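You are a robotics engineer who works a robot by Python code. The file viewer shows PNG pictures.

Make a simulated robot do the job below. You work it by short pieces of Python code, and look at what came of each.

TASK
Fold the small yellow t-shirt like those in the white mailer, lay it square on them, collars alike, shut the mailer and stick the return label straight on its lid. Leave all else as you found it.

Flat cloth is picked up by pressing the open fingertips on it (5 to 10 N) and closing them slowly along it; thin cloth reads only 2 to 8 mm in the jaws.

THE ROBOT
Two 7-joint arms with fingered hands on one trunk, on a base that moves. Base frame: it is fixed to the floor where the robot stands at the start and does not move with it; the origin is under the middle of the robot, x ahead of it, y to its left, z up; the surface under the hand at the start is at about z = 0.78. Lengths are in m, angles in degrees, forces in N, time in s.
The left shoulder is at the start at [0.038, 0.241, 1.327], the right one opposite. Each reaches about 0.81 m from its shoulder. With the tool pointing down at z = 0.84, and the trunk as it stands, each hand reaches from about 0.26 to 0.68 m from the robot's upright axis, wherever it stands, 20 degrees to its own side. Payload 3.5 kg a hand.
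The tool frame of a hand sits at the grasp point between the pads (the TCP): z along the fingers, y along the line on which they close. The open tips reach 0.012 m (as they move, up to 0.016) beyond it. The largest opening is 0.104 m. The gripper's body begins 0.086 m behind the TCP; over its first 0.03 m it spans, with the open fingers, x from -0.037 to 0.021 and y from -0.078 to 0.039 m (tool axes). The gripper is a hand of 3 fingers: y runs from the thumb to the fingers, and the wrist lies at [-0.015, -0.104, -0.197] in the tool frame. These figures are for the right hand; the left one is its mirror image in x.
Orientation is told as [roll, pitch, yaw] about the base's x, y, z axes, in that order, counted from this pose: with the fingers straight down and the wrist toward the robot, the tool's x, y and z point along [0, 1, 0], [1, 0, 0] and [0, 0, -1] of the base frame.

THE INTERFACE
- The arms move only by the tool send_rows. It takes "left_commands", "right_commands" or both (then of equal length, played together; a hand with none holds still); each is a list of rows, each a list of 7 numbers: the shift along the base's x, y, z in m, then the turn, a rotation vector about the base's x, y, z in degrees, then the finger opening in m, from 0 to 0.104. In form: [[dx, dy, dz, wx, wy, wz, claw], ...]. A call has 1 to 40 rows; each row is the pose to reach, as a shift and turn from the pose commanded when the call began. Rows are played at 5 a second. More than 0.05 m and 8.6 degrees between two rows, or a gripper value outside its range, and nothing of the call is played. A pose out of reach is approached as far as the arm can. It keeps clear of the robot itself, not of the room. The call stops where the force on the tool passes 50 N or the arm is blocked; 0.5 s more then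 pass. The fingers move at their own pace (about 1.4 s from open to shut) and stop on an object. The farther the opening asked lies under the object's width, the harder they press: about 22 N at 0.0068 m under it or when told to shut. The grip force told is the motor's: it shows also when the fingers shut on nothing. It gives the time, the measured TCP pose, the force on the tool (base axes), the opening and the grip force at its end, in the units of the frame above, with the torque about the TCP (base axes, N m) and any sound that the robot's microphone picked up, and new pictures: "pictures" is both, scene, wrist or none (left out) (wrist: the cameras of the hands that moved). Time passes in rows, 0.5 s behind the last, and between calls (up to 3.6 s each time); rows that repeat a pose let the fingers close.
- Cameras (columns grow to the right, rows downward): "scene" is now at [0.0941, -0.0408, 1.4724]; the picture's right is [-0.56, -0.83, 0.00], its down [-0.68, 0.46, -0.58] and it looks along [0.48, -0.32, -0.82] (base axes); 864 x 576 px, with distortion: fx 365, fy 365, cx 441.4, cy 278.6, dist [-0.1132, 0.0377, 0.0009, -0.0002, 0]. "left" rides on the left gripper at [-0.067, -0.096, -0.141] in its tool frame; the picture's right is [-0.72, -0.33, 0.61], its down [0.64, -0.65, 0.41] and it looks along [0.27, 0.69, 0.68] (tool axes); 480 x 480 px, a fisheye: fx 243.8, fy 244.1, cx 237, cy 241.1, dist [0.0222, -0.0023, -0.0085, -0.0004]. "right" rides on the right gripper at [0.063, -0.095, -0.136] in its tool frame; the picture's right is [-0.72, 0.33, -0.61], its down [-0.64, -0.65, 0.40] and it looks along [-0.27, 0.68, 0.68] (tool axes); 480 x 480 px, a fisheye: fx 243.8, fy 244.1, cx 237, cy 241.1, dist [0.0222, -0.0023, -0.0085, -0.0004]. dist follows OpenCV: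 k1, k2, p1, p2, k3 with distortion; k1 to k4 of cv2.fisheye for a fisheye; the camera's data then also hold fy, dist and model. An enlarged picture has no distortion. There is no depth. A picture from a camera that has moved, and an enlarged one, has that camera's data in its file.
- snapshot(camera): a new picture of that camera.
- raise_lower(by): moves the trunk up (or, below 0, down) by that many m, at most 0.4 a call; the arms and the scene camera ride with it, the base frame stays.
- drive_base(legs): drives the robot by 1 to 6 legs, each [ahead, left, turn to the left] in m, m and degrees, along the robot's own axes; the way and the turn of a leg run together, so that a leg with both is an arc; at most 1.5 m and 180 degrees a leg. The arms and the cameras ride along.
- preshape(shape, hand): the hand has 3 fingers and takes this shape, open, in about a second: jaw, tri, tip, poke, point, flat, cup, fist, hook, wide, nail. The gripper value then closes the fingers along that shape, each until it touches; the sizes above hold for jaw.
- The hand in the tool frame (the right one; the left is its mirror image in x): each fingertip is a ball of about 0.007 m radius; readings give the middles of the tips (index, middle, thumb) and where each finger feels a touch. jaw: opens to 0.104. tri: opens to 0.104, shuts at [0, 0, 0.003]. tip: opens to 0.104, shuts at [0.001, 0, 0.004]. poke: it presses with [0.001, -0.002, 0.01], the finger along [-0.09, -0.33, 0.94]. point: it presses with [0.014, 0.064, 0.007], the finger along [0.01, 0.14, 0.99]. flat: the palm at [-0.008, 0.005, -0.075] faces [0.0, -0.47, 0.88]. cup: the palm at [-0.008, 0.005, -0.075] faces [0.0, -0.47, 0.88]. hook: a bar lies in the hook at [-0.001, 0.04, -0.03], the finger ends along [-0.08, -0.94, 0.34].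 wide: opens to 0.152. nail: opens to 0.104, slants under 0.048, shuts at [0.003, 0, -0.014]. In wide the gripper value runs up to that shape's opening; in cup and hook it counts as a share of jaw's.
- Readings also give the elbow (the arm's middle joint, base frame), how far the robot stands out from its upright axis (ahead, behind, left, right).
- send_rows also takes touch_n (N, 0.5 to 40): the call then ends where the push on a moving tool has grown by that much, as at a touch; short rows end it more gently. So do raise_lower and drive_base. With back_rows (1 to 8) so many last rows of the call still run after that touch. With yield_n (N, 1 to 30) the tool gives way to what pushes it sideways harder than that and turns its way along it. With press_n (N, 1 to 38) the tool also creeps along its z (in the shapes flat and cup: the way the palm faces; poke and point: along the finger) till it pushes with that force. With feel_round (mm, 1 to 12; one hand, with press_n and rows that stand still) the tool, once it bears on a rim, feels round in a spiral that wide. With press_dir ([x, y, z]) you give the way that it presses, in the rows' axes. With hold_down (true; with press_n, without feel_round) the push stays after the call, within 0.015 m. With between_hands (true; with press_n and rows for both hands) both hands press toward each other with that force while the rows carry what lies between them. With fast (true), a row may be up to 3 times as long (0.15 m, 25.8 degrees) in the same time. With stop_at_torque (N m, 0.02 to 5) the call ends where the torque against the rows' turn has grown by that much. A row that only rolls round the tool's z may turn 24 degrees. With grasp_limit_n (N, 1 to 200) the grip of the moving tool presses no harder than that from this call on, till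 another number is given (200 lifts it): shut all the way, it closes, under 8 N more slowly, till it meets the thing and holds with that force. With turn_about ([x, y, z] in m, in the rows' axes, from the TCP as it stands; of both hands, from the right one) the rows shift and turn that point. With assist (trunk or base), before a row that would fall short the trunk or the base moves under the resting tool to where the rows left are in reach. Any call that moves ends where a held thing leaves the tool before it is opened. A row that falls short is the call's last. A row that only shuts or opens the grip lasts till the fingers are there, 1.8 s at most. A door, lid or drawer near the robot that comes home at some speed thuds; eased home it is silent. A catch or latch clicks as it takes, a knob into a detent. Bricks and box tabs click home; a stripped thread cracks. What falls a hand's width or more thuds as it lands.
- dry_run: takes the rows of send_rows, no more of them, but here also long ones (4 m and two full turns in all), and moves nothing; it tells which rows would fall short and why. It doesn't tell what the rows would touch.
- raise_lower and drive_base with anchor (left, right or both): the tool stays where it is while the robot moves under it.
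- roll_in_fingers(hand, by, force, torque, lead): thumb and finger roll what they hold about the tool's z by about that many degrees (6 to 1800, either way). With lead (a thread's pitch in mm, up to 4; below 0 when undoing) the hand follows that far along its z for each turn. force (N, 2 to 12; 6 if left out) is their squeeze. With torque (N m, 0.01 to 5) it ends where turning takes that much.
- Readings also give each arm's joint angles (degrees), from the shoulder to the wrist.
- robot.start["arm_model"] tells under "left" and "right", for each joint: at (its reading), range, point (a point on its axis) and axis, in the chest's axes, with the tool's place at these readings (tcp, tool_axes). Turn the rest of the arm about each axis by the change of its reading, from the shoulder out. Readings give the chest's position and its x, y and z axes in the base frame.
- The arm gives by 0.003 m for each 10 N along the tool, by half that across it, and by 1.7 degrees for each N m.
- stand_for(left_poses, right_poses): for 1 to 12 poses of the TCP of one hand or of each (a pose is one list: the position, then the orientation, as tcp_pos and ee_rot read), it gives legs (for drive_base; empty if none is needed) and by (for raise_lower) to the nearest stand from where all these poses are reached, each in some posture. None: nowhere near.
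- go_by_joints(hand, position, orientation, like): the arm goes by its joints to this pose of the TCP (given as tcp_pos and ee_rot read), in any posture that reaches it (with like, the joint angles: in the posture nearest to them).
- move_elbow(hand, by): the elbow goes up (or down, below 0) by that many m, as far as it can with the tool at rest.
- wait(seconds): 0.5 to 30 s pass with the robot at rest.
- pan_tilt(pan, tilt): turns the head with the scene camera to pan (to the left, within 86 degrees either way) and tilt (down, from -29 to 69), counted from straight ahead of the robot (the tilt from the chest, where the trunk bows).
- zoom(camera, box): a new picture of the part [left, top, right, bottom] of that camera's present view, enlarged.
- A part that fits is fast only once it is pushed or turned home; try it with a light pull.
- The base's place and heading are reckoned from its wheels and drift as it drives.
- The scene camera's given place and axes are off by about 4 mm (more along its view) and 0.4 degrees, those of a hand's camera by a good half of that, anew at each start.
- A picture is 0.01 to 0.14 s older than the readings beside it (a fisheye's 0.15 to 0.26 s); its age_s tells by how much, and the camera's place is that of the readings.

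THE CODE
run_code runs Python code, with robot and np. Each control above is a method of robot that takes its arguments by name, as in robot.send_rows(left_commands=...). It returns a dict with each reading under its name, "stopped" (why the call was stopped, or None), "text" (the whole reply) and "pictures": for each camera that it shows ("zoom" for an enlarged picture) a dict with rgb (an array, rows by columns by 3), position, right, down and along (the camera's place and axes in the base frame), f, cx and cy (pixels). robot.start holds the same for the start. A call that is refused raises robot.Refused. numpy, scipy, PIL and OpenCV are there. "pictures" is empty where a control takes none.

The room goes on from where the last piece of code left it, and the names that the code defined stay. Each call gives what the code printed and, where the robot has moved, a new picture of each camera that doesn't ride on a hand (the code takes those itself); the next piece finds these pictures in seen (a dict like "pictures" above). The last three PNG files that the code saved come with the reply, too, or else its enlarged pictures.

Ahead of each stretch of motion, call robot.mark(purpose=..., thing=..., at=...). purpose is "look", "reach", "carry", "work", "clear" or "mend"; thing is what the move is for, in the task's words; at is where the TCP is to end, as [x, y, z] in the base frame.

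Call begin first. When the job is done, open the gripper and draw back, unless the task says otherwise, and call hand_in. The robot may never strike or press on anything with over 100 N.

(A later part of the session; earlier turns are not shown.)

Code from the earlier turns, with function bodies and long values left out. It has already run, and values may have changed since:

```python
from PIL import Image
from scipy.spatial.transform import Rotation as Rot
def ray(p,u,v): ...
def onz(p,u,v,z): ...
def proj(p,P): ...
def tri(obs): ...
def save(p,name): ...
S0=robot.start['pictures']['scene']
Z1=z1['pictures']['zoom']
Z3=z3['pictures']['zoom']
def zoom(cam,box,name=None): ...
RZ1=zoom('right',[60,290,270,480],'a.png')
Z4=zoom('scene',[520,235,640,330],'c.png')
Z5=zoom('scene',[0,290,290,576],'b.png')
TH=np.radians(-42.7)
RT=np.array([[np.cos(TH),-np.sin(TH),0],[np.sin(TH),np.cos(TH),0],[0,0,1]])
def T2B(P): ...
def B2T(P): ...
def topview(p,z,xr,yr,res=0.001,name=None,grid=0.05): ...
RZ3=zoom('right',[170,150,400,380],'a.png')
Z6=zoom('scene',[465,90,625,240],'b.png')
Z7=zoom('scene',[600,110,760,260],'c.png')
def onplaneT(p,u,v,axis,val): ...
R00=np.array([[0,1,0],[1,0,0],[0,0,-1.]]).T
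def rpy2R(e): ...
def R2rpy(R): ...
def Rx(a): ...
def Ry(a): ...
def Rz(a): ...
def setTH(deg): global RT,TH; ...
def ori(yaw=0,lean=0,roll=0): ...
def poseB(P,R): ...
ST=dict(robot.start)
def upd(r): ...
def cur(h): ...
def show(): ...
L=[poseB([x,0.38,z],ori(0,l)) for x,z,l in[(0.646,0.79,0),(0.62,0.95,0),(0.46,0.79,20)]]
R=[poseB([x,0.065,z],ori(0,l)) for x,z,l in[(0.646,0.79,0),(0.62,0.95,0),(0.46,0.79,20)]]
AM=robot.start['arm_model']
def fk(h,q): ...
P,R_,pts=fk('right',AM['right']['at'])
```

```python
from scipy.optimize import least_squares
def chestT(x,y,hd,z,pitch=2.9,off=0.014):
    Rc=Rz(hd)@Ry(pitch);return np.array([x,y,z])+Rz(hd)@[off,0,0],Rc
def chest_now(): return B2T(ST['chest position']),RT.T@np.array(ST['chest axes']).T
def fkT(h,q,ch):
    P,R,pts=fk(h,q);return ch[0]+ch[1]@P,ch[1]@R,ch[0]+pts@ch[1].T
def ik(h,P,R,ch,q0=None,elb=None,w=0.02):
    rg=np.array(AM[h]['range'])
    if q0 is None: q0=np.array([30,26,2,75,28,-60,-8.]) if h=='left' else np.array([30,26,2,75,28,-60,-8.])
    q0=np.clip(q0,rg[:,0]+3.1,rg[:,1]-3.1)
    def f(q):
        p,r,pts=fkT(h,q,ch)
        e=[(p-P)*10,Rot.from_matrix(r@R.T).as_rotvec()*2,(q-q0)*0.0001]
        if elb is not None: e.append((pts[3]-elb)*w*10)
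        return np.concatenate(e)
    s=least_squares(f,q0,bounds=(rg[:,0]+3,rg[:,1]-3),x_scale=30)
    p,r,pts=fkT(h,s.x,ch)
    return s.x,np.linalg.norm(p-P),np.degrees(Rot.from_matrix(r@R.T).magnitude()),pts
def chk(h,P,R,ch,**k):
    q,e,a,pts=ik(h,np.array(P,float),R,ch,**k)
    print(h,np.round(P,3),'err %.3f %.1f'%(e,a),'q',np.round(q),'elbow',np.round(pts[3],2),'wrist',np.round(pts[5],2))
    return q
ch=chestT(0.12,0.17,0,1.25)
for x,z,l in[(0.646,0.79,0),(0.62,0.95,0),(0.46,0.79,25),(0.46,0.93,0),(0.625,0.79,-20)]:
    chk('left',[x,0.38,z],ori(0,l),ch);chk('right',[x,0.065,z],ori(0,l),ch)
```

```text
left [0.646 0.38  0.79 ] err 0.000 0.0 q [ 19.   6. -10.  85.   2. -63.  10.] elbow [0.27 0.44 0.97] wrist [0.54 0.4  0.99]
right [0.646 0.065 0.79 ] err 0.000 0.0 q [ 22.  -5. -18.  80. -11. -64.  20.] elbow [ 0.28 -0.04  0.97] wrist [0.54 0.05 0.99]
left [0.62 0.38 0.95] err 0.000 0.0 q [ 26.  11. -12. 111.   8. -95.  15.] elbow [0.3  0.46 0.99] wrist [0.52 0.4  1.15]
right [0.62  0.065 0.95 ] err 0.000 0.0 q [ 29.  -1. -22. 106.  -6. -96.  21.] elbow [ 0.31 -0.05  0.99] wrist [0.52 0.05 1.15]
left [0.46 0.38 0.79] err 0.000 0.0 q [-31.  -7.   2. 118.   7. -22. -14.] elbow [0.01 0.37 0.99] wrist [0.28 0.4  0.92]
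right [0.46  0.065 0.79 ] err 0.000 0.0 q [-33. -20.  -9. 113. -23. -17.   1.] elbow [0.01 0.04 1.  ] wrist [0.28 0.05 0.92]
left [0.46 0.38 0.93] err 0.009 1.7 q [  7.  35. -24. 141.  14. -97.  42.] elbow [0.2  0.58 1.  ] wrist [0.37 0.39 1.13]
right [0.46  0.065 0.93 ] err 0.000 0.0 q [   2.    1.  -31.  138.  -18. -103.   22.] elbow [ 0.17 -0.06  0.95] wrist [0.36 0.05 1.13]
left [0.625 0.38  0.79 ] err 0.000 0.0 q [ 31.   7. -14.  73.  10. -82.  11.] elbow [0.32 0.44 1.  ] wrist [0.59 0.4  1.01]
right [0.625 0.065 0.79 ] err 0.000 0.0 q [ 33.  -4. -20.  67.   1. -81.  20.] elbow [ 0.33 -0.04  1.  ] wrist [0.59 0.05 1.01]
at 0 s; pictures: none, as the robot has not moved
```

```python
from scipy.interpolate import PchipInterpolator
def track(h,wps,n,ts=None,ease=True,start=None):
    # wps: list of (P,R,open) in table axes; returns rows and poses
    P0,R0=cur(h) if start is None else start
    o0=OP[h]
    Ps=[P0];Ws=[np.zeros(3)];Os=[o0]
    for P,R,o in wps:
        Ps.append(np.array(P,float) if P is not None else Ps[-1])
        Ws.append(Rot.from_matrix(R@R0.T).as_rotvec() if R is not None else Ws[-1])
        Os.append(o if o is not None else Os[-1])
    Ps=np.array(Ps);Ws=np.array(Ws);Os=np.array(Os)
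    if ts is None:
        d=np.linalg.norm(np.diff(Ps,axis=0),axis=1)+0.2*np.linalg.norm(np.diff(Ws,axis=0),axis=1)+1e-4
        ts=np.concatenate([[0],np.cumsum(d)])/d.sum()
    else: ts=np.concatenate([[0],ts])
    s=np.arange(1,n+1)/n
    if ease: s=0.5*s+0.5*(3*s**2-2*s**3)
    F=PchipInterpolator(ts,np.column_stack([Ps,Ws,Os]))(s)
    rows=[list(T2B(f[:3]-P0))+list(np.degrees(T2B(f[3:6])))+[float(np.clip(f[6],0,OMAX))] for f in F]
    return [[float(x) for x in r] for r in rows]
OMAX=0.104
OP={'left':0.104,'right':0.104}
def steps(rows):
    a=np.vstack([np.zeros(6),np.array(rows)[:,:6]])
    return np.linalg.norm(np.diff(a[:,:3],axis=0),axis=1).max(),max(np.degrees((Rot.from_rotvec(np.radians(a[i+1,3:]))*Rot.from_rotvec(np.radians(a[i,3:])).inv()).magnitude()) for i in range(len(a)-1))
LAST={}
def move(L=None,R=None,n=None,ts=None,tsL=None,tsR=None,dry=False,ease=True,vmax=0.04,wmax=7.5,hold=0,**kw):
    def mk(n):
        a={}
        if L: a['left_commands']=track('left',L,n,tsL or ts,ease)
        if R: a['right_commands']=track('right',R,n,tsR or ts,ease)
        return a
    if n is None:
        for n in range(2,41):
            a=mk(n)
            if all(steps(r)[0]<=vmax and steps(r)[1]<=wmax for r in a.values()): break
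    a=mk(n)
    for k in a: a[k]+= [a[k][-1]]*hold
    if dry:
        r=robot.dry_run(**a);print(n,'rows',r['text']);return r
    r=robot.send_rows(**a,**kw);upd(r);LAST['r']=r
    for k in a: OP[k.split('_')[0]]=a[k][-1][6]
    print(n,'rows');show();extra(r)
    return r
def extra(r):
    for l in r['text'].split('\n'):
        if not any(l.startswith(k) for k in robot.start.keys()): print('  >',l)
def mark(p,t,P): robot.mark(purpose=p,thing=t,at=[float(x) for x in T2B(P)])
Lw=[(B2T([0.560,0.407,1.01]),None,0.09),(B2T([0.53,0.35,1.05]),None,0.07),(B2T([0.44,0.21,1.03]),None,0.05)]
Rw=[(B2T([0.43,-0.11,1.03]),None,0.05)]
move(Lw,Rw,dry=True)
mark('reach','small yellow t-shirt',B2T([0.44,0.21,1.03]))
r=move(Lw,Rw)
```

```text
11 rows every row is in reach
left fingertips at the last pose, as now bent (base frame): [[0.498, 0.204, 1.027], [0.499, 0.221, 1.026], [0.381, 0.21, 1.028]]
right fingertips at the last pose, as now bent (base frame): [[0.488, -0.104, 1.027], [0.489, -0.121, 1.026], [0.371, -0.11, 1.028]]
11 rows
left P [0.1753 0.4548 1.0302] rpy [ 0.  -0.1 43.3] open 0.0495 grip 0.1 F [-0.1  0.1  0. ] elbow [-0.12   0.328  1.053] q [17.4, 16.7, -13.7, 126.4, 9.8, -100.0, 21.0]
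right P [0.388  0.2154 1.0299] rpy [-0.1  0.  43.3] open 0.0459 grip 0.0 F [-0.4 -0.7 -0.3] elbow [ 0.405 -0.11   1.114] q [39.6, 27.1, -52.0, 123.6, 16.3, -101.1, 58.4]
t 2.9 base [0.0042 0.0018] 43.5 chest [0.0133 0.0124 1.3282] stopped None
  > left joints allow a turn about the tool's z of: [230.0, -50.0]
  > right joints allow a turn about the tool's z of: [20.0, -240.0]
at 3 s; pictures: scene
```

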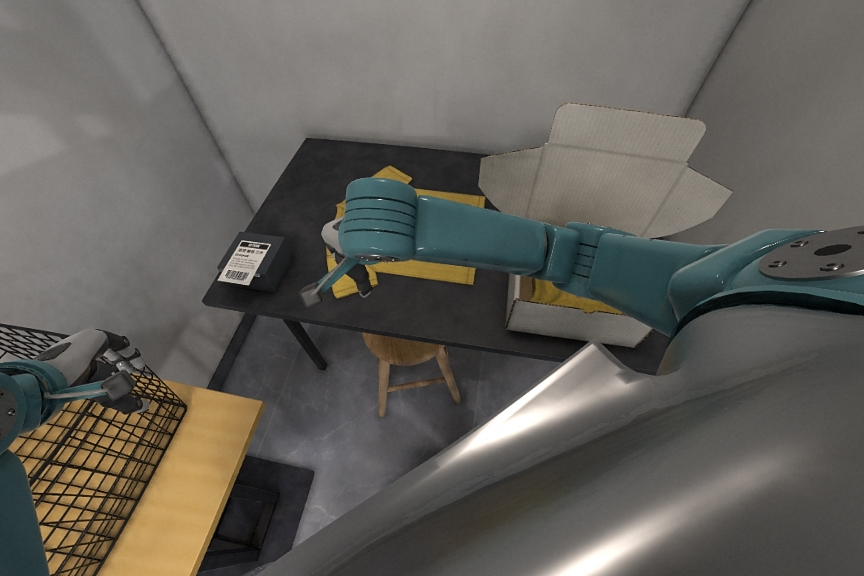

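```python
ZL0=zoom('scene',[465,85,745,265],'a.png')
mark('reach','small yellow t-shirt',[0.55,0.38,1.03])
r=upd(robot.drive_base(legs=[[0.1645,0.1196,-43.5]]));show();extra(r)
r=upd(robot.pan_tilt(pan=-5,tilt=52));show();extra(r)
```

```text
left P [0.541  0.3792 1.0306] rpy [ 0.  -0.1  0.4] open 0.0498 grip 0.0 F [-0.3  0.1  0. ] elbow [0.239 0.488 1.053] q [17.5, 16.7, -13.7, 126.4, 9.8, -100.0, 21.0]
right P [0.5337 0.0592 1.03  ] rpy [0.  0.  0.4] open 0.0495 grip 0.1 F [0.1 0.1 0.9] elbow [ 0.326 -0.19   1.114] q [39.6, 27.1, -52.0, 123.6, 16.3, -101.1, 58.4]
t 5.4 base [0.1032 0.1655] 0.6 chest [0.1211 0.1656 1.3283] stopped None
left P [0.5419 0.3797 1.0302] rpy [ 0.  -0.1  0.4] open 0.0498 grip 0.1 F [-0.1 -0.2  0. ] elbow [0.239 0.488 1.053] q [17.4, 16.7, -13.7, 126.4, 9.8, -100.0, 21.0]
right P [0.5345 0.0596 1.0298] rpy [0.  0.  0.4] open 0.0495 grip 0.0 F [ 0.4 -0.2  0.3] elbow [ 0.326 -0.19   1.114] q [39.6, 27.1, -52.0, 123.6, 16.3, -101.1, 58.4]
t 6.7 base [0.1034 0.1658] 0.6 chest [0.1221 0.1662 1.3282] stopped None
at 7 s; pictures: scene, a.png
```

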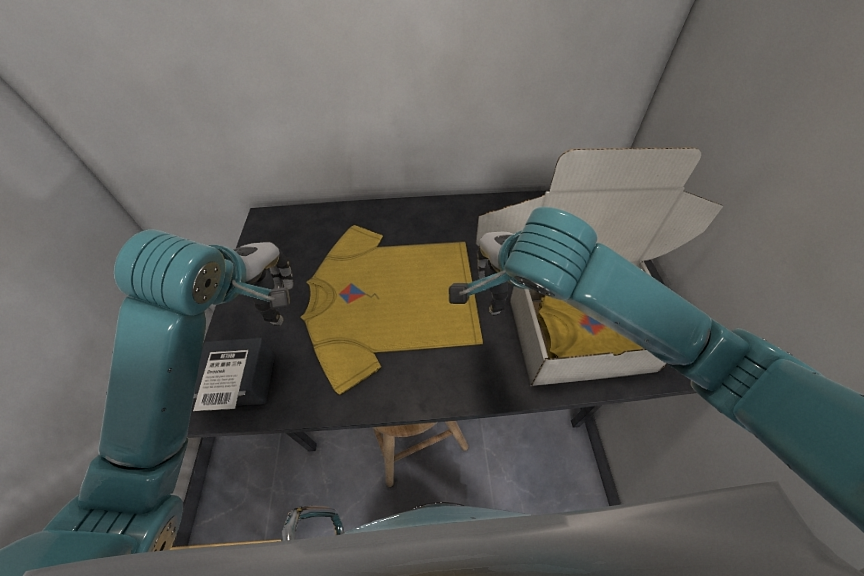

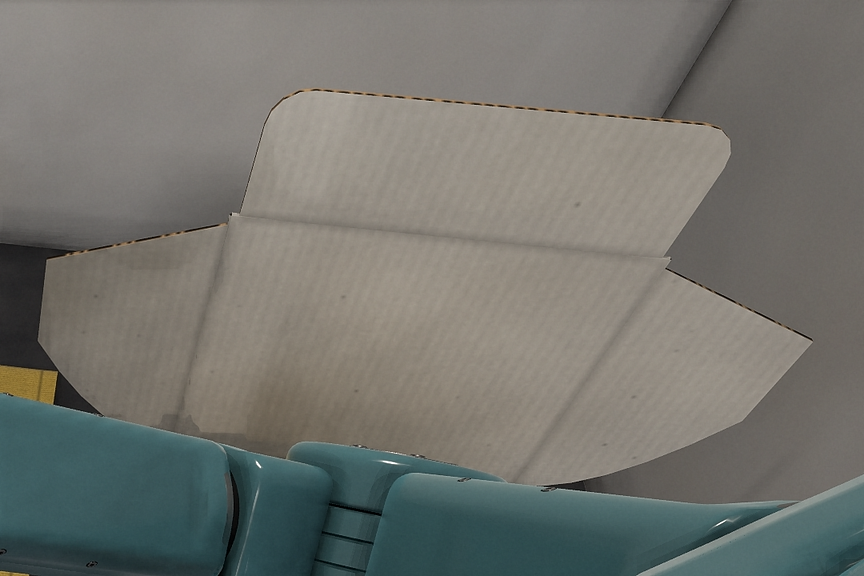

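```python
S1=seen['scene']
Z8=zoom('scene',[280,205,510,405])
topview(Z8,0.779,(0.42,1.02),(-0.05,0.5),0.0007,'a.png')
Z9=zoom('scene',[505,270,685,395],'b.png')
RZ4=zoom('right',[100,200,380,480],'c.png')
print(Z8['position'],B2T(Z8['position']))
```

```text
[ 0.2648 -0.0299  1.4761] [0.2129 0.1602 1.4761]
at 7 s; pictures: a.png, b.png, c.png
```

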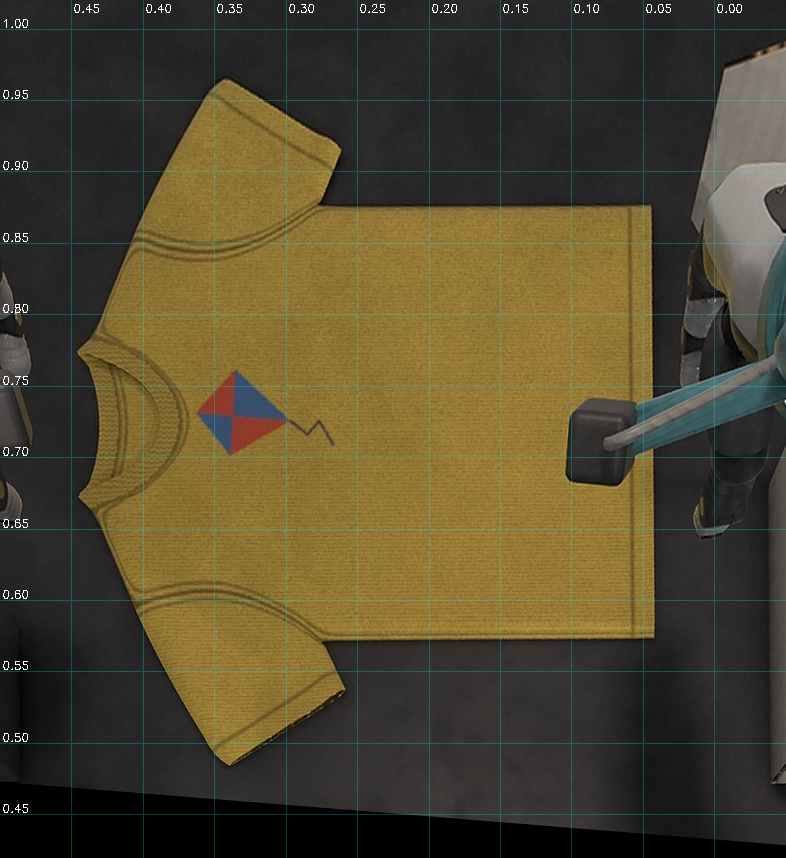

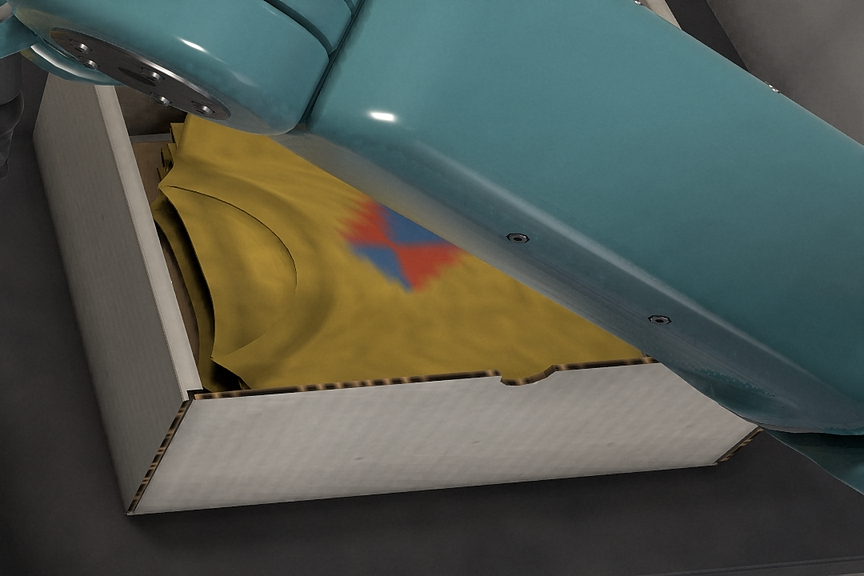

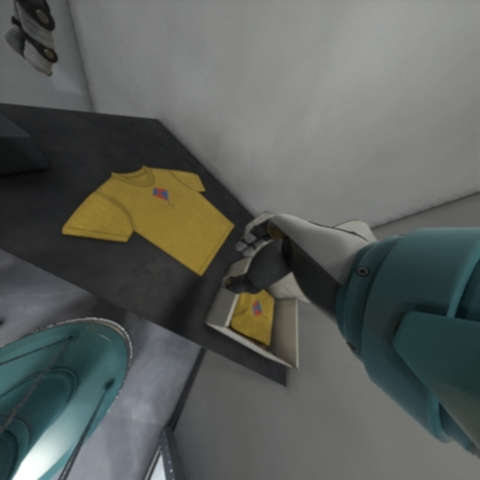

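```python
a=topview(Z4,0.812,(0.45,0.70),(-0.34,-0.02),0.0005,'a.png',0.02)
b=topview(RZ1,0.812,(0.45,0.70),(-0.34,-0.02),0.0005,'b.png',0.02)
print(B2T(tri([(Z4,628,190),(RZ1,421,246)])[0]),tri([(Z4,628,190),(RZ1,421,246)])[1])
for n,(u,v) in dict(FLtop=(190,397),FLbot=(128,514),notchL=(501,374),notchR=(556,366),FRbot=(717,464)).items(): print(n,onplaneT(Z9,u,v,2,0.778 if 'bot' in n else 0.897))
for n,(u,v) in dict(FLtop=(224,434),FLbot=(206,489),FRbot=(455,526),FRtop=(509,475),BL=(233,292),BR=(473,321)).items(): print(n,onplaneT(Z1,u,v,2,0.778 if 'bot' in n else 0.897))
```

```text
[ 0.6528 -0.2756  0.8182] [0.0018 0.0018]
FLtop [ 0.4729 -0.0418  0.897 ]
FLbot [ 0.4725 -0.0406  0.778 ]
notchL [ 0.4727 -0.1674  0.897 ]
notchR [ 0.4743 -0.1906  0.897 ]
FRbot [ 0.474  -0.3169  0.778 ]
FLtop [ 0.4738 -0.0424  0.897 ]
FLbot [ 0.4728 -0.0414  0.778 ]
FRbot [ 0.4721 -0.3199  0.778 ]
FRtop [ 0.472  -0.3191  0.897 ]
BL [ 0.6755 -0.0435  0.897 ]
BR [ 0.6745 -0.3175  0.897 ]
at 7 s; pictures: a.png, b.png
```

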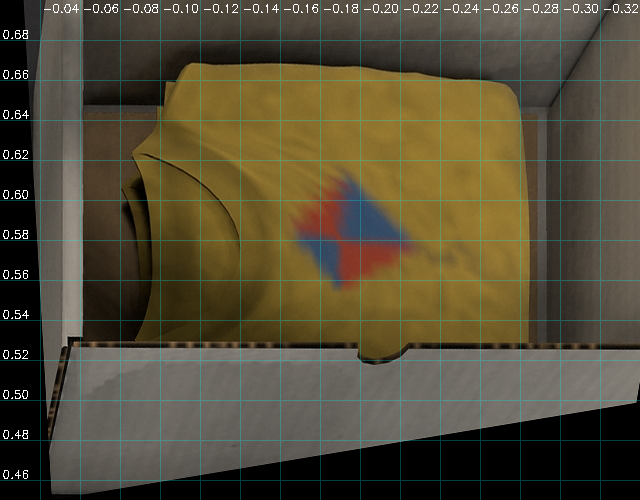

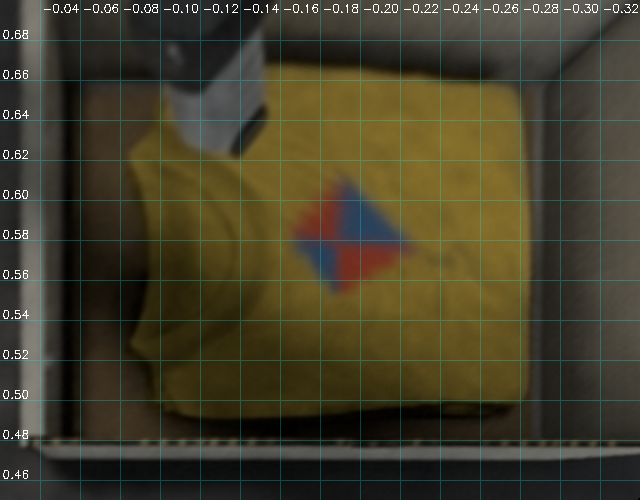

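```python
print(ST['left_fingertips'],ST['right_fingertips'])
Lw=[([0.60,0.390,0.87],ori(),0.045),([0.636,0.392,0.825],ori(),0.045),([0.640,0.392,0.802],ori(),0.045)]
Rw=[([0.60,0.068,0.87],ori(),0.045),([0.636,0.068,0.825],ori(),0.045),([0.640,0.068,0.802],ori(),0.045)]
move(Lw,Rw,dry=True)
mark('reach','small yellow t-shirt',[0.64,0.392,0.795])
r=move(Lw,Rw,vmax=0.035,pictures='wrist')
print(ST['left_fingertips'],ST['right_fingertips'])
save(r['pictures']['left'],'a.png');save(r['pictures']['right'],'b.png')
```

```text
[[-0.0067, 0.0316, 0.0041], [0.011, 0.0319, 0.0037], [-0.0004, -0.0337, 0.0037]] [[0.0059, 0.032, 0.0042], [-0.0113, 0.0319, 0.0038], [0.0002, -0.0325, 0.0031]]
8 rows every row is in reach
left fingertips at the last pose, as now bent (base frame): [[0.753, -0.181, 0.798], [0.765, -0.169, 0.798], [0.71, -0.132, 0.799]]
right fingertips at the last pose, as now bent (base frame): [[0.539, -0.408, 0.798], [0.527, -0.42, 0.798], [0.487, -0.368, 0.799]]
9 rows
left P [0.6393 0.3918 0.8021] rpy [ 0.1  0.1 -0.1] open 0.0446 grip 0.2 F [-0.3  0.   0.1] elbow [0.268 0.465 1.059] q [23.3, 12.9, -21.8, 67.8, 7.5, -47.9, 19.1]
right P [0.6395 0.0677 0.8016] rpy [-0.3 -0.1 -0. ] open 0.0449 grip 0.0 F [ 0.4 -0.7  0.3] elbow [ 0.327 -0.111  1.088] q [37.4, 11.9, -58.6, 62.3, 4.8, -51.3, 56.4]
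t 9.0 base [0.1034 0.1658] 0.6 chest [0.1219 0.166  1.3282] stopped None
  > left joints allow a turn about the tool's z of: [60.0, -80.0]
  > right joints allow a turn about the tool's z of: [50.0, -40.0]
[[-0.0059, 0.029, 0.0046], [0.0107, 0.0302, 0.0036], [0.0, -0.0314, 0.0031]] [[0.0053, 0.0301, 0.0043], [-0.0105, 0.0292, 0.0039], [-0.0007, -0.0309, 0.0036]]
at 9 s; pictures: scene, a.png, b.png
```

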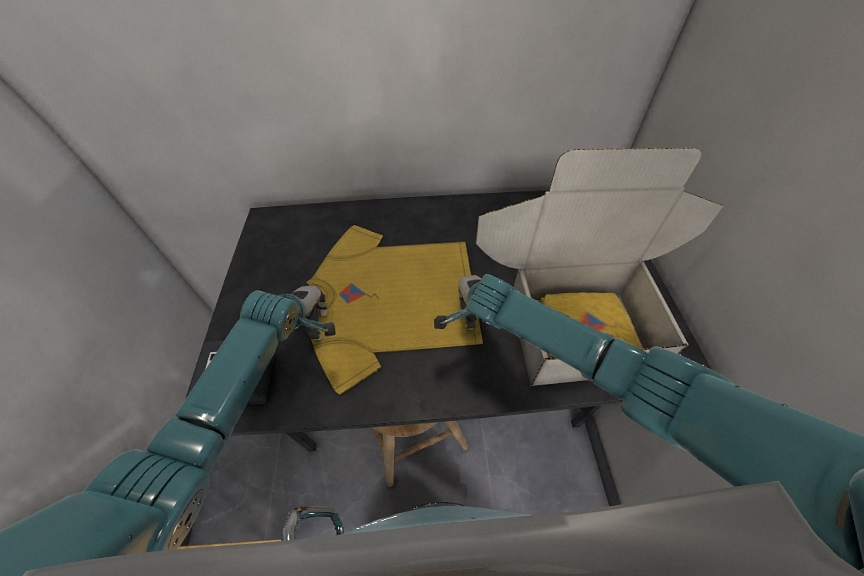

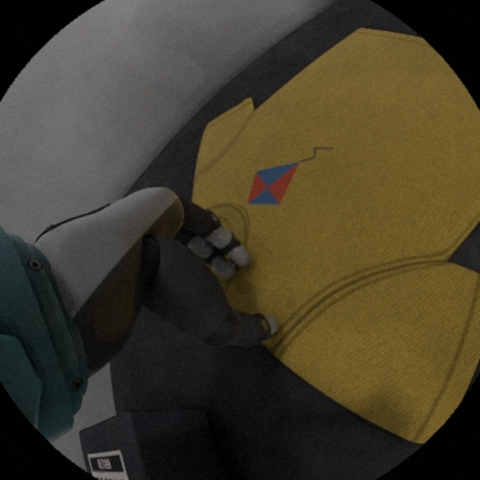

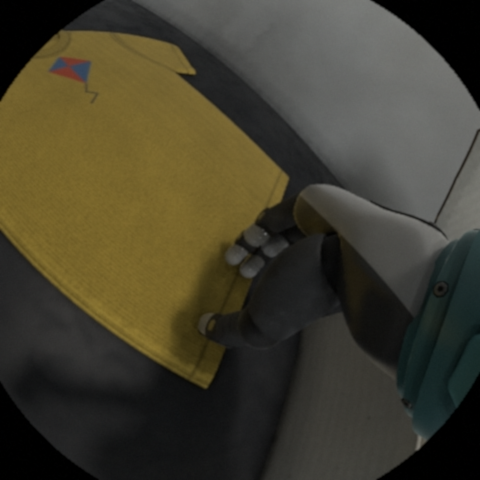

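```python
ZB1=zoom('scene',[465,135,735,395],'c.png')
def still(opens): return [[0,0,0,0,0,0,float(o)] for o in opens]
def send(**kw):
    r=upd(robot.send_rows(**kw));LAST['r']=r
    for h in('left','right'):
        if h+'_commands' in kw: OP[h]=kw[h+'_commands'][-1][6]
    show();extra(r);return r
mark('work','small yellow t-shirt',[0.64,0.392,0.791])
r=send(left_commands=still([0.045]*5),right_commands=still([0.045]*5),press_n=7)
```

```text
left P [0.6405 0.3915 0.7933] rpy [ 0.1 -0.2 -0.1] open 0.0449 grip 0.0 F [-1.3  0.5  7.3] elbow [0.271 0.461 1.06 ] q [23.9, 12.2, -21.9, 64.8, 7.2, -45.3, 18.9]
right P [0.6404 0.068  0.793 ] rpy [-0.3 -0.4 -0. ] open 0.0449 grip 0.1 F [ 0.1 -1.   8.2] elbow [ 0.327 -0.105  1.088] q [37.4, 10.7, -58.6, 59.1, 3.9, -49.0, 56.8]
t 10.2 base [0.1034 0.1658] 0.6 chest [0.1207 0.166  1.3285] stopped None
  > left_mean force: [-0.14, 0.18, 1.73]
  > right_mean force: [0.1, -0.44, 1.86]
  > left joints allow a turn about the tool's z of: [60.0, -70.0]
  > right joints allow a turn about the tool's z of: [50.0, -40.0]
at 10 s; pictures: scene, c.png
```

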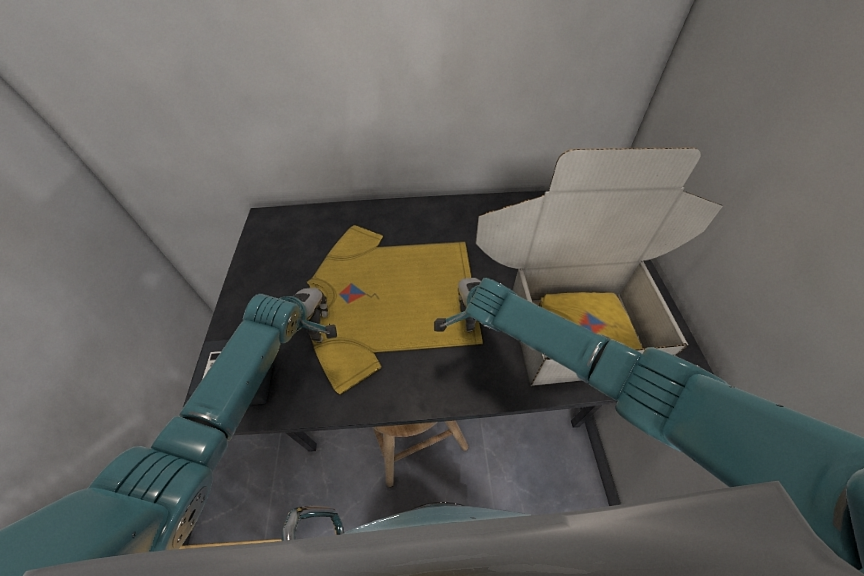

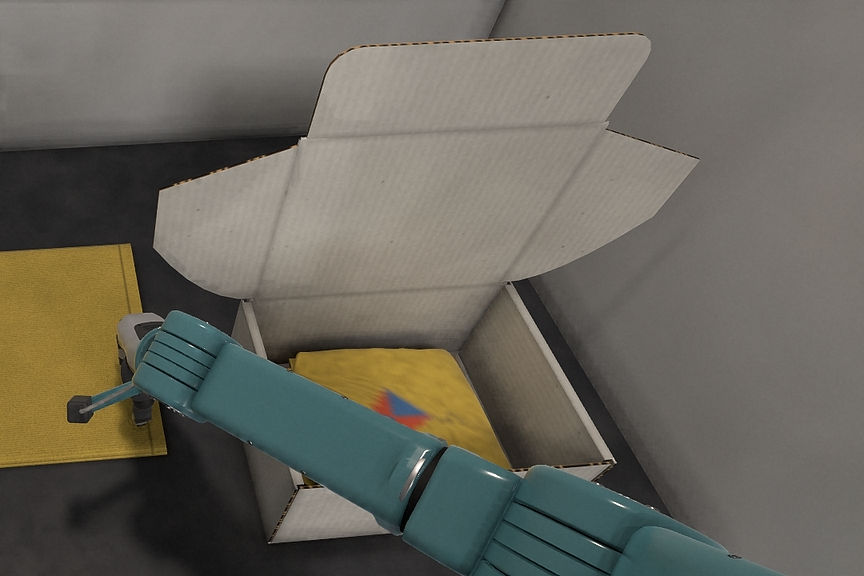

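```python
ops=list(np.linspace(0.045,0,9)[1:])+[0]
r=send(left_commands=still(ops),right_commands=still(ops),press_n=7,pictures='wrist')
print(ST['left_fingertips'],ST['right_fingertips'])
def wr(name='a.png',box=None):
    ims=[]
    for h in('left','right'):
        ims.append(robot.snapshot(camera=h)['pictures'][h]['rgb'] if box is None else zoom(h,box if h=='right' else [480-box[2],box[1],480-box[0],box[3]])['rgb'])
    Image.fromarray(np.hstack(ims)).save(name)
wr('a.png');wr('b.png',[160,220,300,360])
```

```text
left P [0.6409 0.3915 0.7924] rpy [ 0.  -0.3 -0.1] open 0.0079 grip 22.2 F [-0.3  1.1  6.9] elbow [0.271 0.461 1.059] q [23.9, 12.2, -21.8, 64.5, 7.2, -45.0, 18.9]
right P [0.6407 0.0676 0.7923] rpy [-0.1 -0.3 -0. ] open 0.0056 grip 21.8 F [ 1.2 -1.7  7.8] elbow [ 0.327 -0.105  1.088] q [37.4, 10.6, -58.4, 58.8, 4.0, -48.7, 56.5]
t 14.7 base [0.1034 0.1657] 0.6 chest [0.1209 0.1659 1.3283] stopped None
  > left_mean force: [0.15, 0.17, 6.7]
  > right_mean force: [0.43, -0.57, 6.81]
  > left joints allow a turn about the tool's z of: [60.0, -70.0]
  > right joints allow a turn about the tool's z of: [50.0, -40.0]
[[-0.0068, 0.0099, 0.0031], [0.0106, 0.0092, 0.0029], [-0.0018, -0.004, 0.0001]] [[0.0071, 0.0087, 0.0029], [-0.0107, 0.007, 0.0013], [0.0014, -0.0045, 0.0016]]
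at 15 s; pictures: scene, a.png, b.png
```

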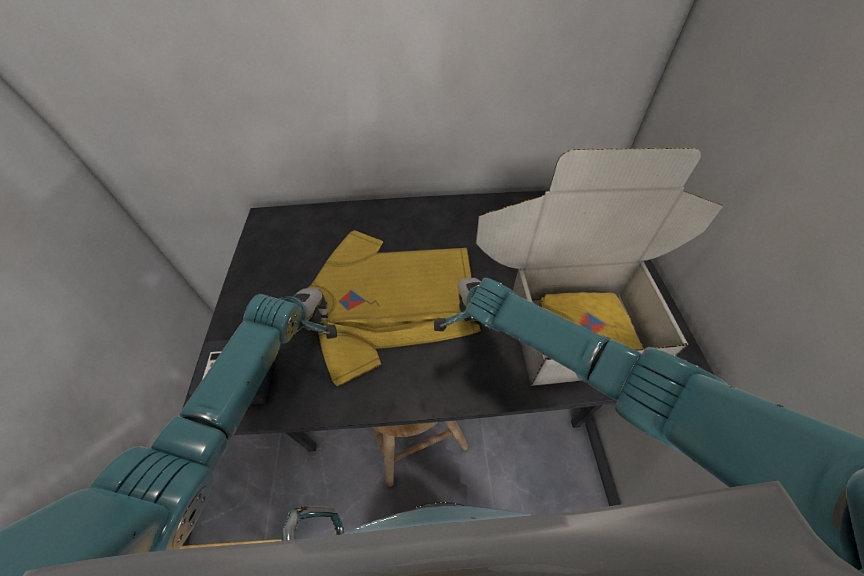

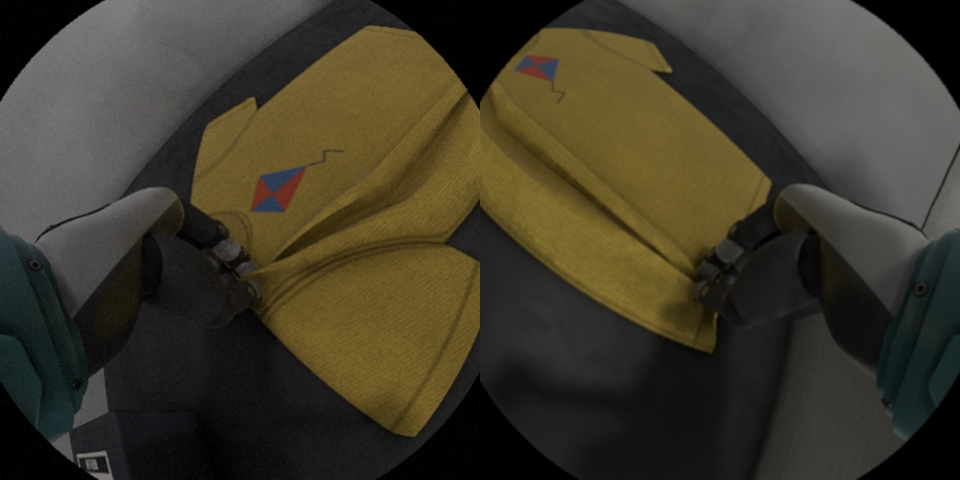

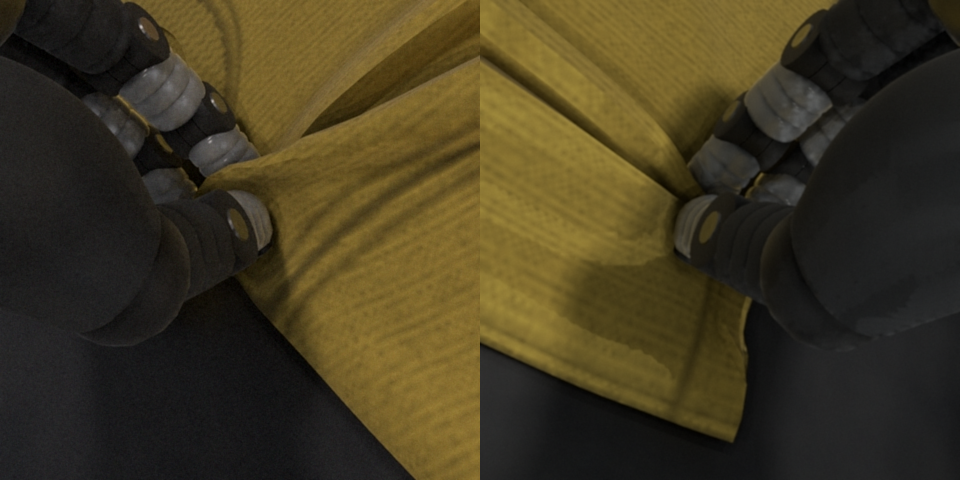

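```python
Z=zoom('scene',[290,215,500,400],'a.png')
topview(Z,0.779,(0.42,1.02),(-0.05,0.5),0.0007,'b.png')
```

```text
at 15 s; pictures: a.png, b.png
```

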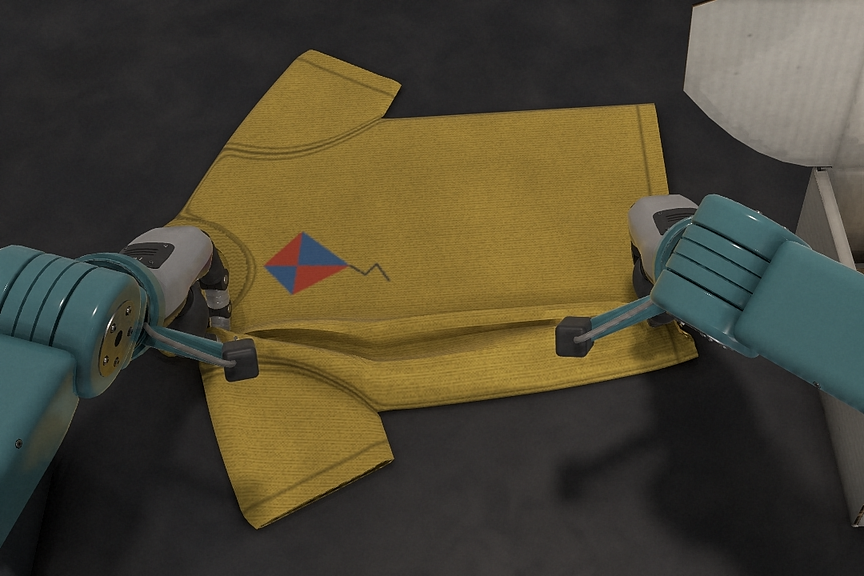

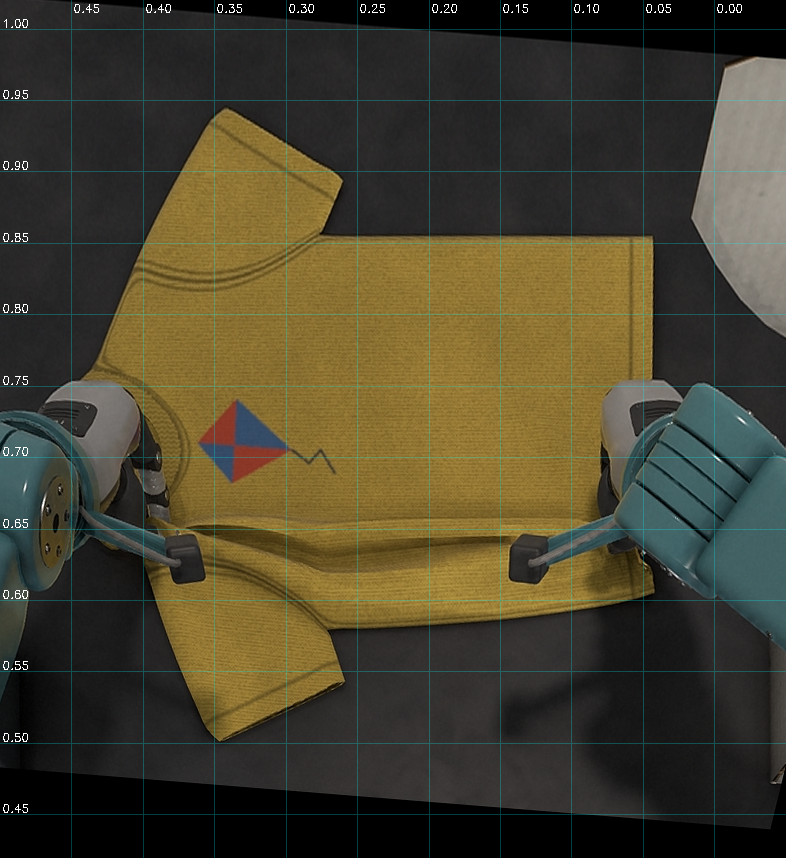

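```python
Lw=[([0.630,0.393,0.84],ori(),0),([0.612,0.393,0.90],ori(),0),([0.61,0.393,0.955],ori(),0)]
Rw=[([0.630,0.068,0.84],ori(),0),([0.612,0.068,0.90],ori(),0),([0.61,0.068,0.955],ori(),0)]
mark('work','small yellow t-shirt',[0.61,0.393,0.955])
r=move(Lw,Rw,n=10)
wr('a.png');Z=zoom('scene',[260,200,540,400],'b.png')
```

```text
10 rows
left P [0.6089 0.3934 0.9507] rpy [-0.   0.1 -0.1] open 0.0026 grip 21.8 F [ 0.2 -0.8 -0.7] elbow [0.254 0.498 1.062] q [20.8, 19.0, -17.8, 103.0, 11.7, -78.8, 20.7]
right P [0.609  0.0679 0.9514] rpy [-0.1  0.4 -0. ] open 0.0043 grip 21.8 F [0.2 0.8 0.2] elbow [ 0.331 -0.161  1.106] q [39.7, 21.5, -53.4, 98.4, 12.7, -81.4, 53.7]
t 17.6 base [0.1034 0.1658] 0.6 chest [0.122  0.1663 1.3284] stopped None
  > left joints allow a turn about the tool's z of: [130.0, -140.0]
  > right joints allow a turn about the tool's z of: [110.0, -130.0]
at 18 s; pictures: scene, a.png, b.png
```

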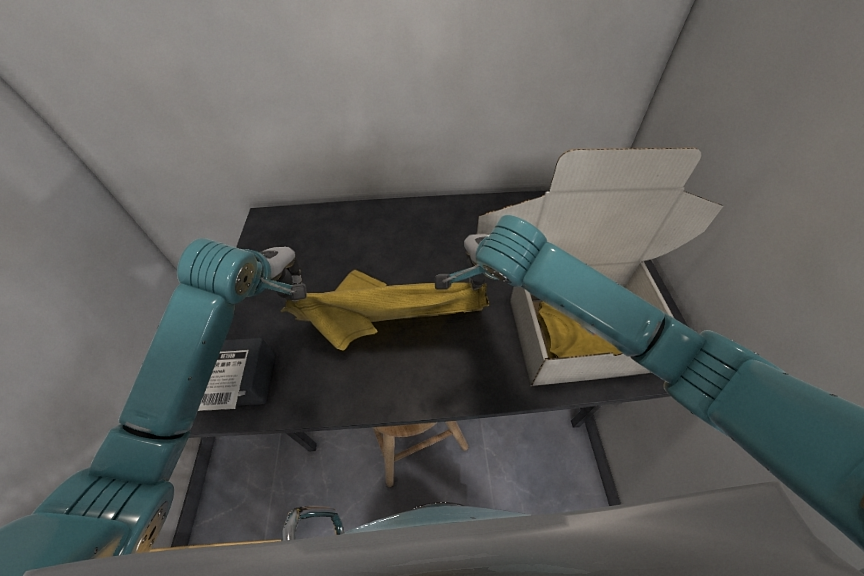

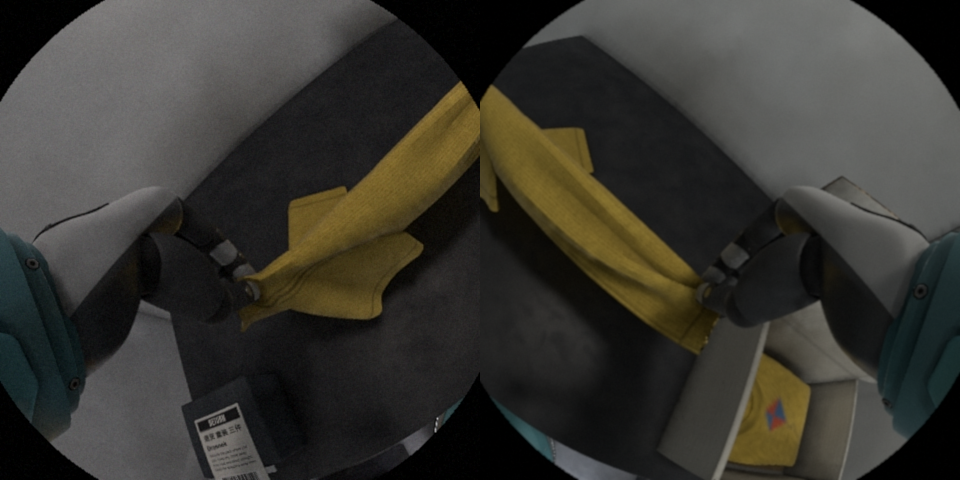

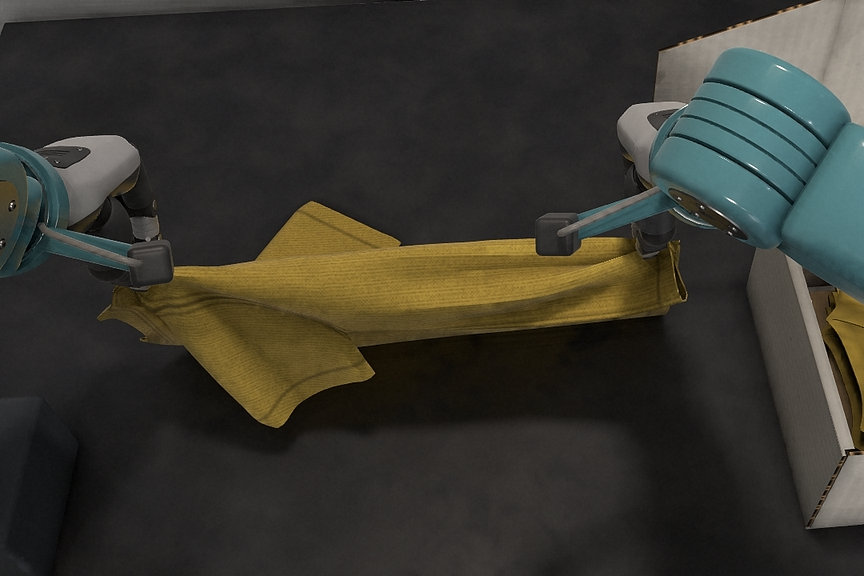

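```python
def snap(c): return robot.snapshot(camera=c)['pictures'][c]
def triT(obs):
    X,res=tri(obs);return B2T(X),res
Lp=snap('left');Rp=snap('right')
print('tip',triT([(Z,277,428),(Lp,379,317)]))
print('low corner',triT([(Z,375,374),(Lp,422,248)]))
print('pit',triT([(Z,357,347),(Lp,403,233)]))
print('hem corner',triT([(Z,686,299),(Rp,217,353)]))
print('far sleeve tip',onplaneT(Z,310,202,2,0.779))
print('hem ground',onplaneT(Z,668,313,2,0.779), onplaneT(Z,380,343,2,0.779))
```

```text
tip (array([0.5641, 0.3308, 0.8125]), array([0.0013, 0.0013]))
low corner (array([0.5801, 0.2563, 0.8518]), array([0.001, 0.001]))
pit (array([0.5957, 0.2659, 0.8692]), array([0.004, 0.004]))
hem corner (array([0.5706, 0.0467, 0.9309]), array([0.0016, 0.0016]))
far sleeve tip [0.8019 0.3306 0.779 ]
hem ground [0.6598 0.0306 0.779 ] [0.6499 0.2649 0.779 ]
at 18 s; pictures: none, as the robot has not moved
```

```python
YL,YR=0.408,0.083
def both(path,o=0,yl=None,yr=None):
    return [([x,yl or YL,z],ori(0,l),o) for x,z,l in path],[([x,yr or YR,z],ori(0,l),o) for x,z,l in path]
up=[(0.57,1.03,10),(0.515,1.115,22)]
s1=[(0.56,1.06,30),(0.70,0.94,45)]
s2=[(0.62,0.84,47),(0.545,0.80,47)]
move(*both(up),dry=True)
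move(*both(up+s1),dry=True)
move(*both(up+s1+s2),dry=True)
ch=chest_now()
ql=np.array(ST['left_joint angles']);qr=np.array(ST['right_joint angles'])
for x,z,l in up+s1+s2:
    ql=chk('left',[x,YL,z],ori(0,l),ch,q0=ql);qr=chk('right',[x,YR,z],ori(0,l),ch,q0=qr)
```

```text
6 rows left hand would fall short: row 6 (row 6: joint 4 at its end (1 is at the shoulder); short by 0.019 m and 2.0 degrees; the last pose is in reach with the trunk moved by 0.05 m; with assist the robot looks for a place from which the rows are in reach)
left fingertips at the last pose, as now bent (base frame): [[0.659, -0.067, 1.115], [0.666, -0.052, 1.115], [0.652, -0.056, 1.113]]
right fingertips at the last pose, as now bent (base frame): [[0.439, -0.298, 1.115], [0.429, -0.305, 1.115], [0.429, -0.291, 1.112]]
17 rows left hand would fall short: row 7, 8 (row 7: joint 4 at its end (1 is at the shoulder); short by 0.008 m and 1.0 degrees; another posture of the arm reaches the last pose; with assist the robot looks for a place from which the rows are in reach)
left fingertips at the last pose, as now bent (base frame): [[0.793, -0.194, 0.944], [0.8, -0.179, 0.942], [0.787, -0.184, 0.937]]
right fingertips at the last pose, as now bent (base frame): [[0.573, -0.425, 0.944], [0.563, -0.431, 0.942], [0.564, -0.419, 0.936]]
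24 rows left hand would fall short: row 8, 9 (row 8: joint 4 at its end (1 is at the shoulder); short by 0.012 m and 2.0 degrees; another posture of the arm reaches the last pose; with assist the robot looks for a place from which the rows are in reach)
left fingertips at the last pose, as now bent (base frame): [[0.68, -0.087, 0.804], [0.688, -0.072, 0.802], [0.674, -0.078, 0.797]]
right fingertips at the last pose, as now bent (base frame): [[0.46, -0.318, 0.804], [0.45, -0.325, 0.803], [0.452, -0.312, 0.796]]
left [0.57  0.408 1.03 ] err 0.000 0.0 q [ 13.  24. -12. 125.  11. -84.  23.] elbow [0.22 0.52 1.06] wrist [0.43 0.42 1.21]
right [0.57  0.083 1.03 ] err 0.000 0.0 q [ 39.  23. -55. 119.   3. -94.  58.] elbow [ 0.33 -0.17  1.1 ] wrist [0.43 0.07 1.21]
left [0.515 0.408 1.115] err 0.025 4.2 q [ 42.  66. -50. 141.  22. -75.  68.] elbow [0.24 0.67 1.23] wrist [0.38 0.43 1.26]
right [0.515 0.083 1.115] err 0.000 0.0 q [  40.   23.  -59.  140.   -8. -109.   59.] elbow [ 0.33 -0.17  1.11] wrist [0.34 0.07 1.26]
left [0.56  0.408 1.06 ] err 0.000 0.0 q [ 30.  62. -55. 135.  -9. -66.  78.] elbow [0.23 0.66 1.19] wrist [0.37 0.42 1.18]
right [0.56  0.083 1.06 ] err 0.000 0.0 q [ 36.  28. -65. 128. -20. -89.  67.] elbow [ 0.31 -0.19  1.1 ] wrist [0.37 0.07 1.18]
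left [0.7   0.408 0.94 ] err 0.000 0.0 q [ 33.  38. -63.  83. -53. -41. 110.] elbow [0.28 0.57 1.12] wrist [0.49 0.42 1.01]
right [0.7   0.083 0.94 ] err 0.000 0.0 q [ 40.  19. -74.  77. -48. -57. 103.] elbow [ 0.33 -0.14  1.1 ] wrist [0.49 0.07 1.01]
left [0.62  0.408 0.84 ] err 0.000 0.0 q [ 25.  34. -72.  71. -76. -52. 134.] elbow [0.24 0.56 1.09] wrist [0.4  0.42 0.9 ]
right [0.62  0.083 0.84 ] err 0.000 0.0 q [ 31.  15. -83.  64. -65. -64. 123.] elbow [ 0.29 -0.12  1.06] wrist [0.4  0.07 0.9 ]
left [0.545 0.408 0.8  ] err 0.000 0.0 q [ 17.  35. -75.  71. -82. -60. 140.] elbow [0.21 0.56 1.07] wrist [0.33 0.42 0.86]
right [0.545 0.083 0.8  ] err 0.000 0.0 q [ 23.  15. -87.  63. -71. -71. 127.] elbow [ 0.25 -0.12  1.05] wrist [0.33 0.07 0.86]
at 18 s; pictures: scene
```

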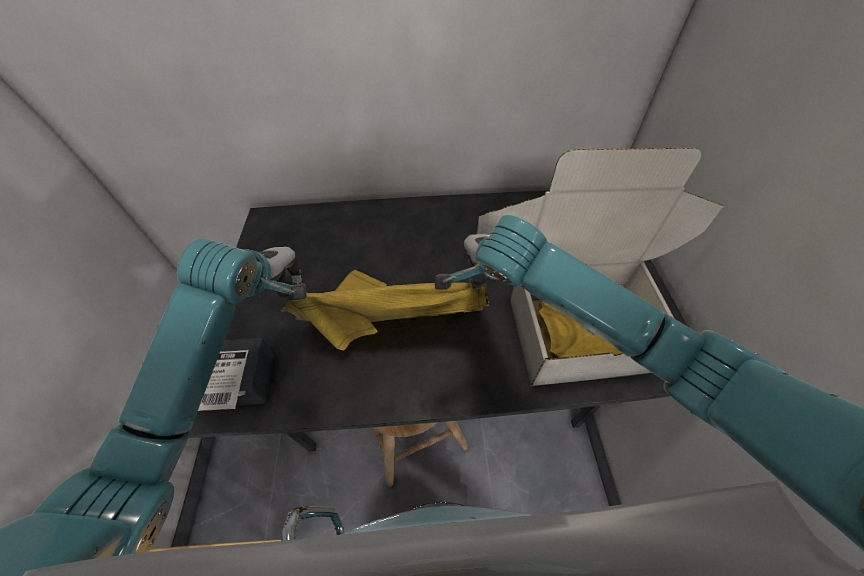

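```python
up=[(0.575,1.03,8),(0.538,1.115,16)]
Lw,Rw=both(up)
d=move(Lw,Rw,dry=True,n=9)
if 'every row' in d['text']:
    mark('work','small yellow t-shirt',[0.538,YL,1.115])
    r=move(Lw,Rw,n=9)
    wr('a.png');Z=zoom('scene',[200,160,560,440],'b.png')
```

```text
9 rows every row is in reach
left fingertips at the last pose, as now bent (base frame): [[0.676, -0.083, 1.114], [0.683, -0.068, 1.114], [0.668, -0.072, 1.113]]
right fingertips at the last pose, as now bent (base frame): [[0.456, -0.314, 1.114], [0.446, -0.321, 1.114], [0.445, -0.306, 1.113]]
9 rows
left P [0.5376 0.4084 1.115 ] rpy [ -0.1 -15.5   0.2] open 0.0026 grip 22.2 F [ 0.6 -0.4 -0.7] elbow [0.234 0.534 1.069] q [17.2, 25.6, -8.6, 140.8, 14.4, -97.4, 25.0]
right P [0.5377 0.0834 1.1148] rpy [  0.3 -15.9   0.1] open 0.0043 grip 22.3 F [ 1.5  0.6 -1.1] elbow [ 0.348 -0.165  1.122] q [44.5, 22.2, -54.3, 133.5, 3.4, -109.0, 58.8]
t 20.6 base [0.1034 0.1658] 0.6 chest [0.1221 0.1664 1.328 ] stopped None
  > left joints allow a turn about the tool's z of: [250.0, -60.0]
  > right joints allow a turn about the tool's z of: [10.0, -260.0]
at 21 s; pictures: scene, a.png, b.png
```

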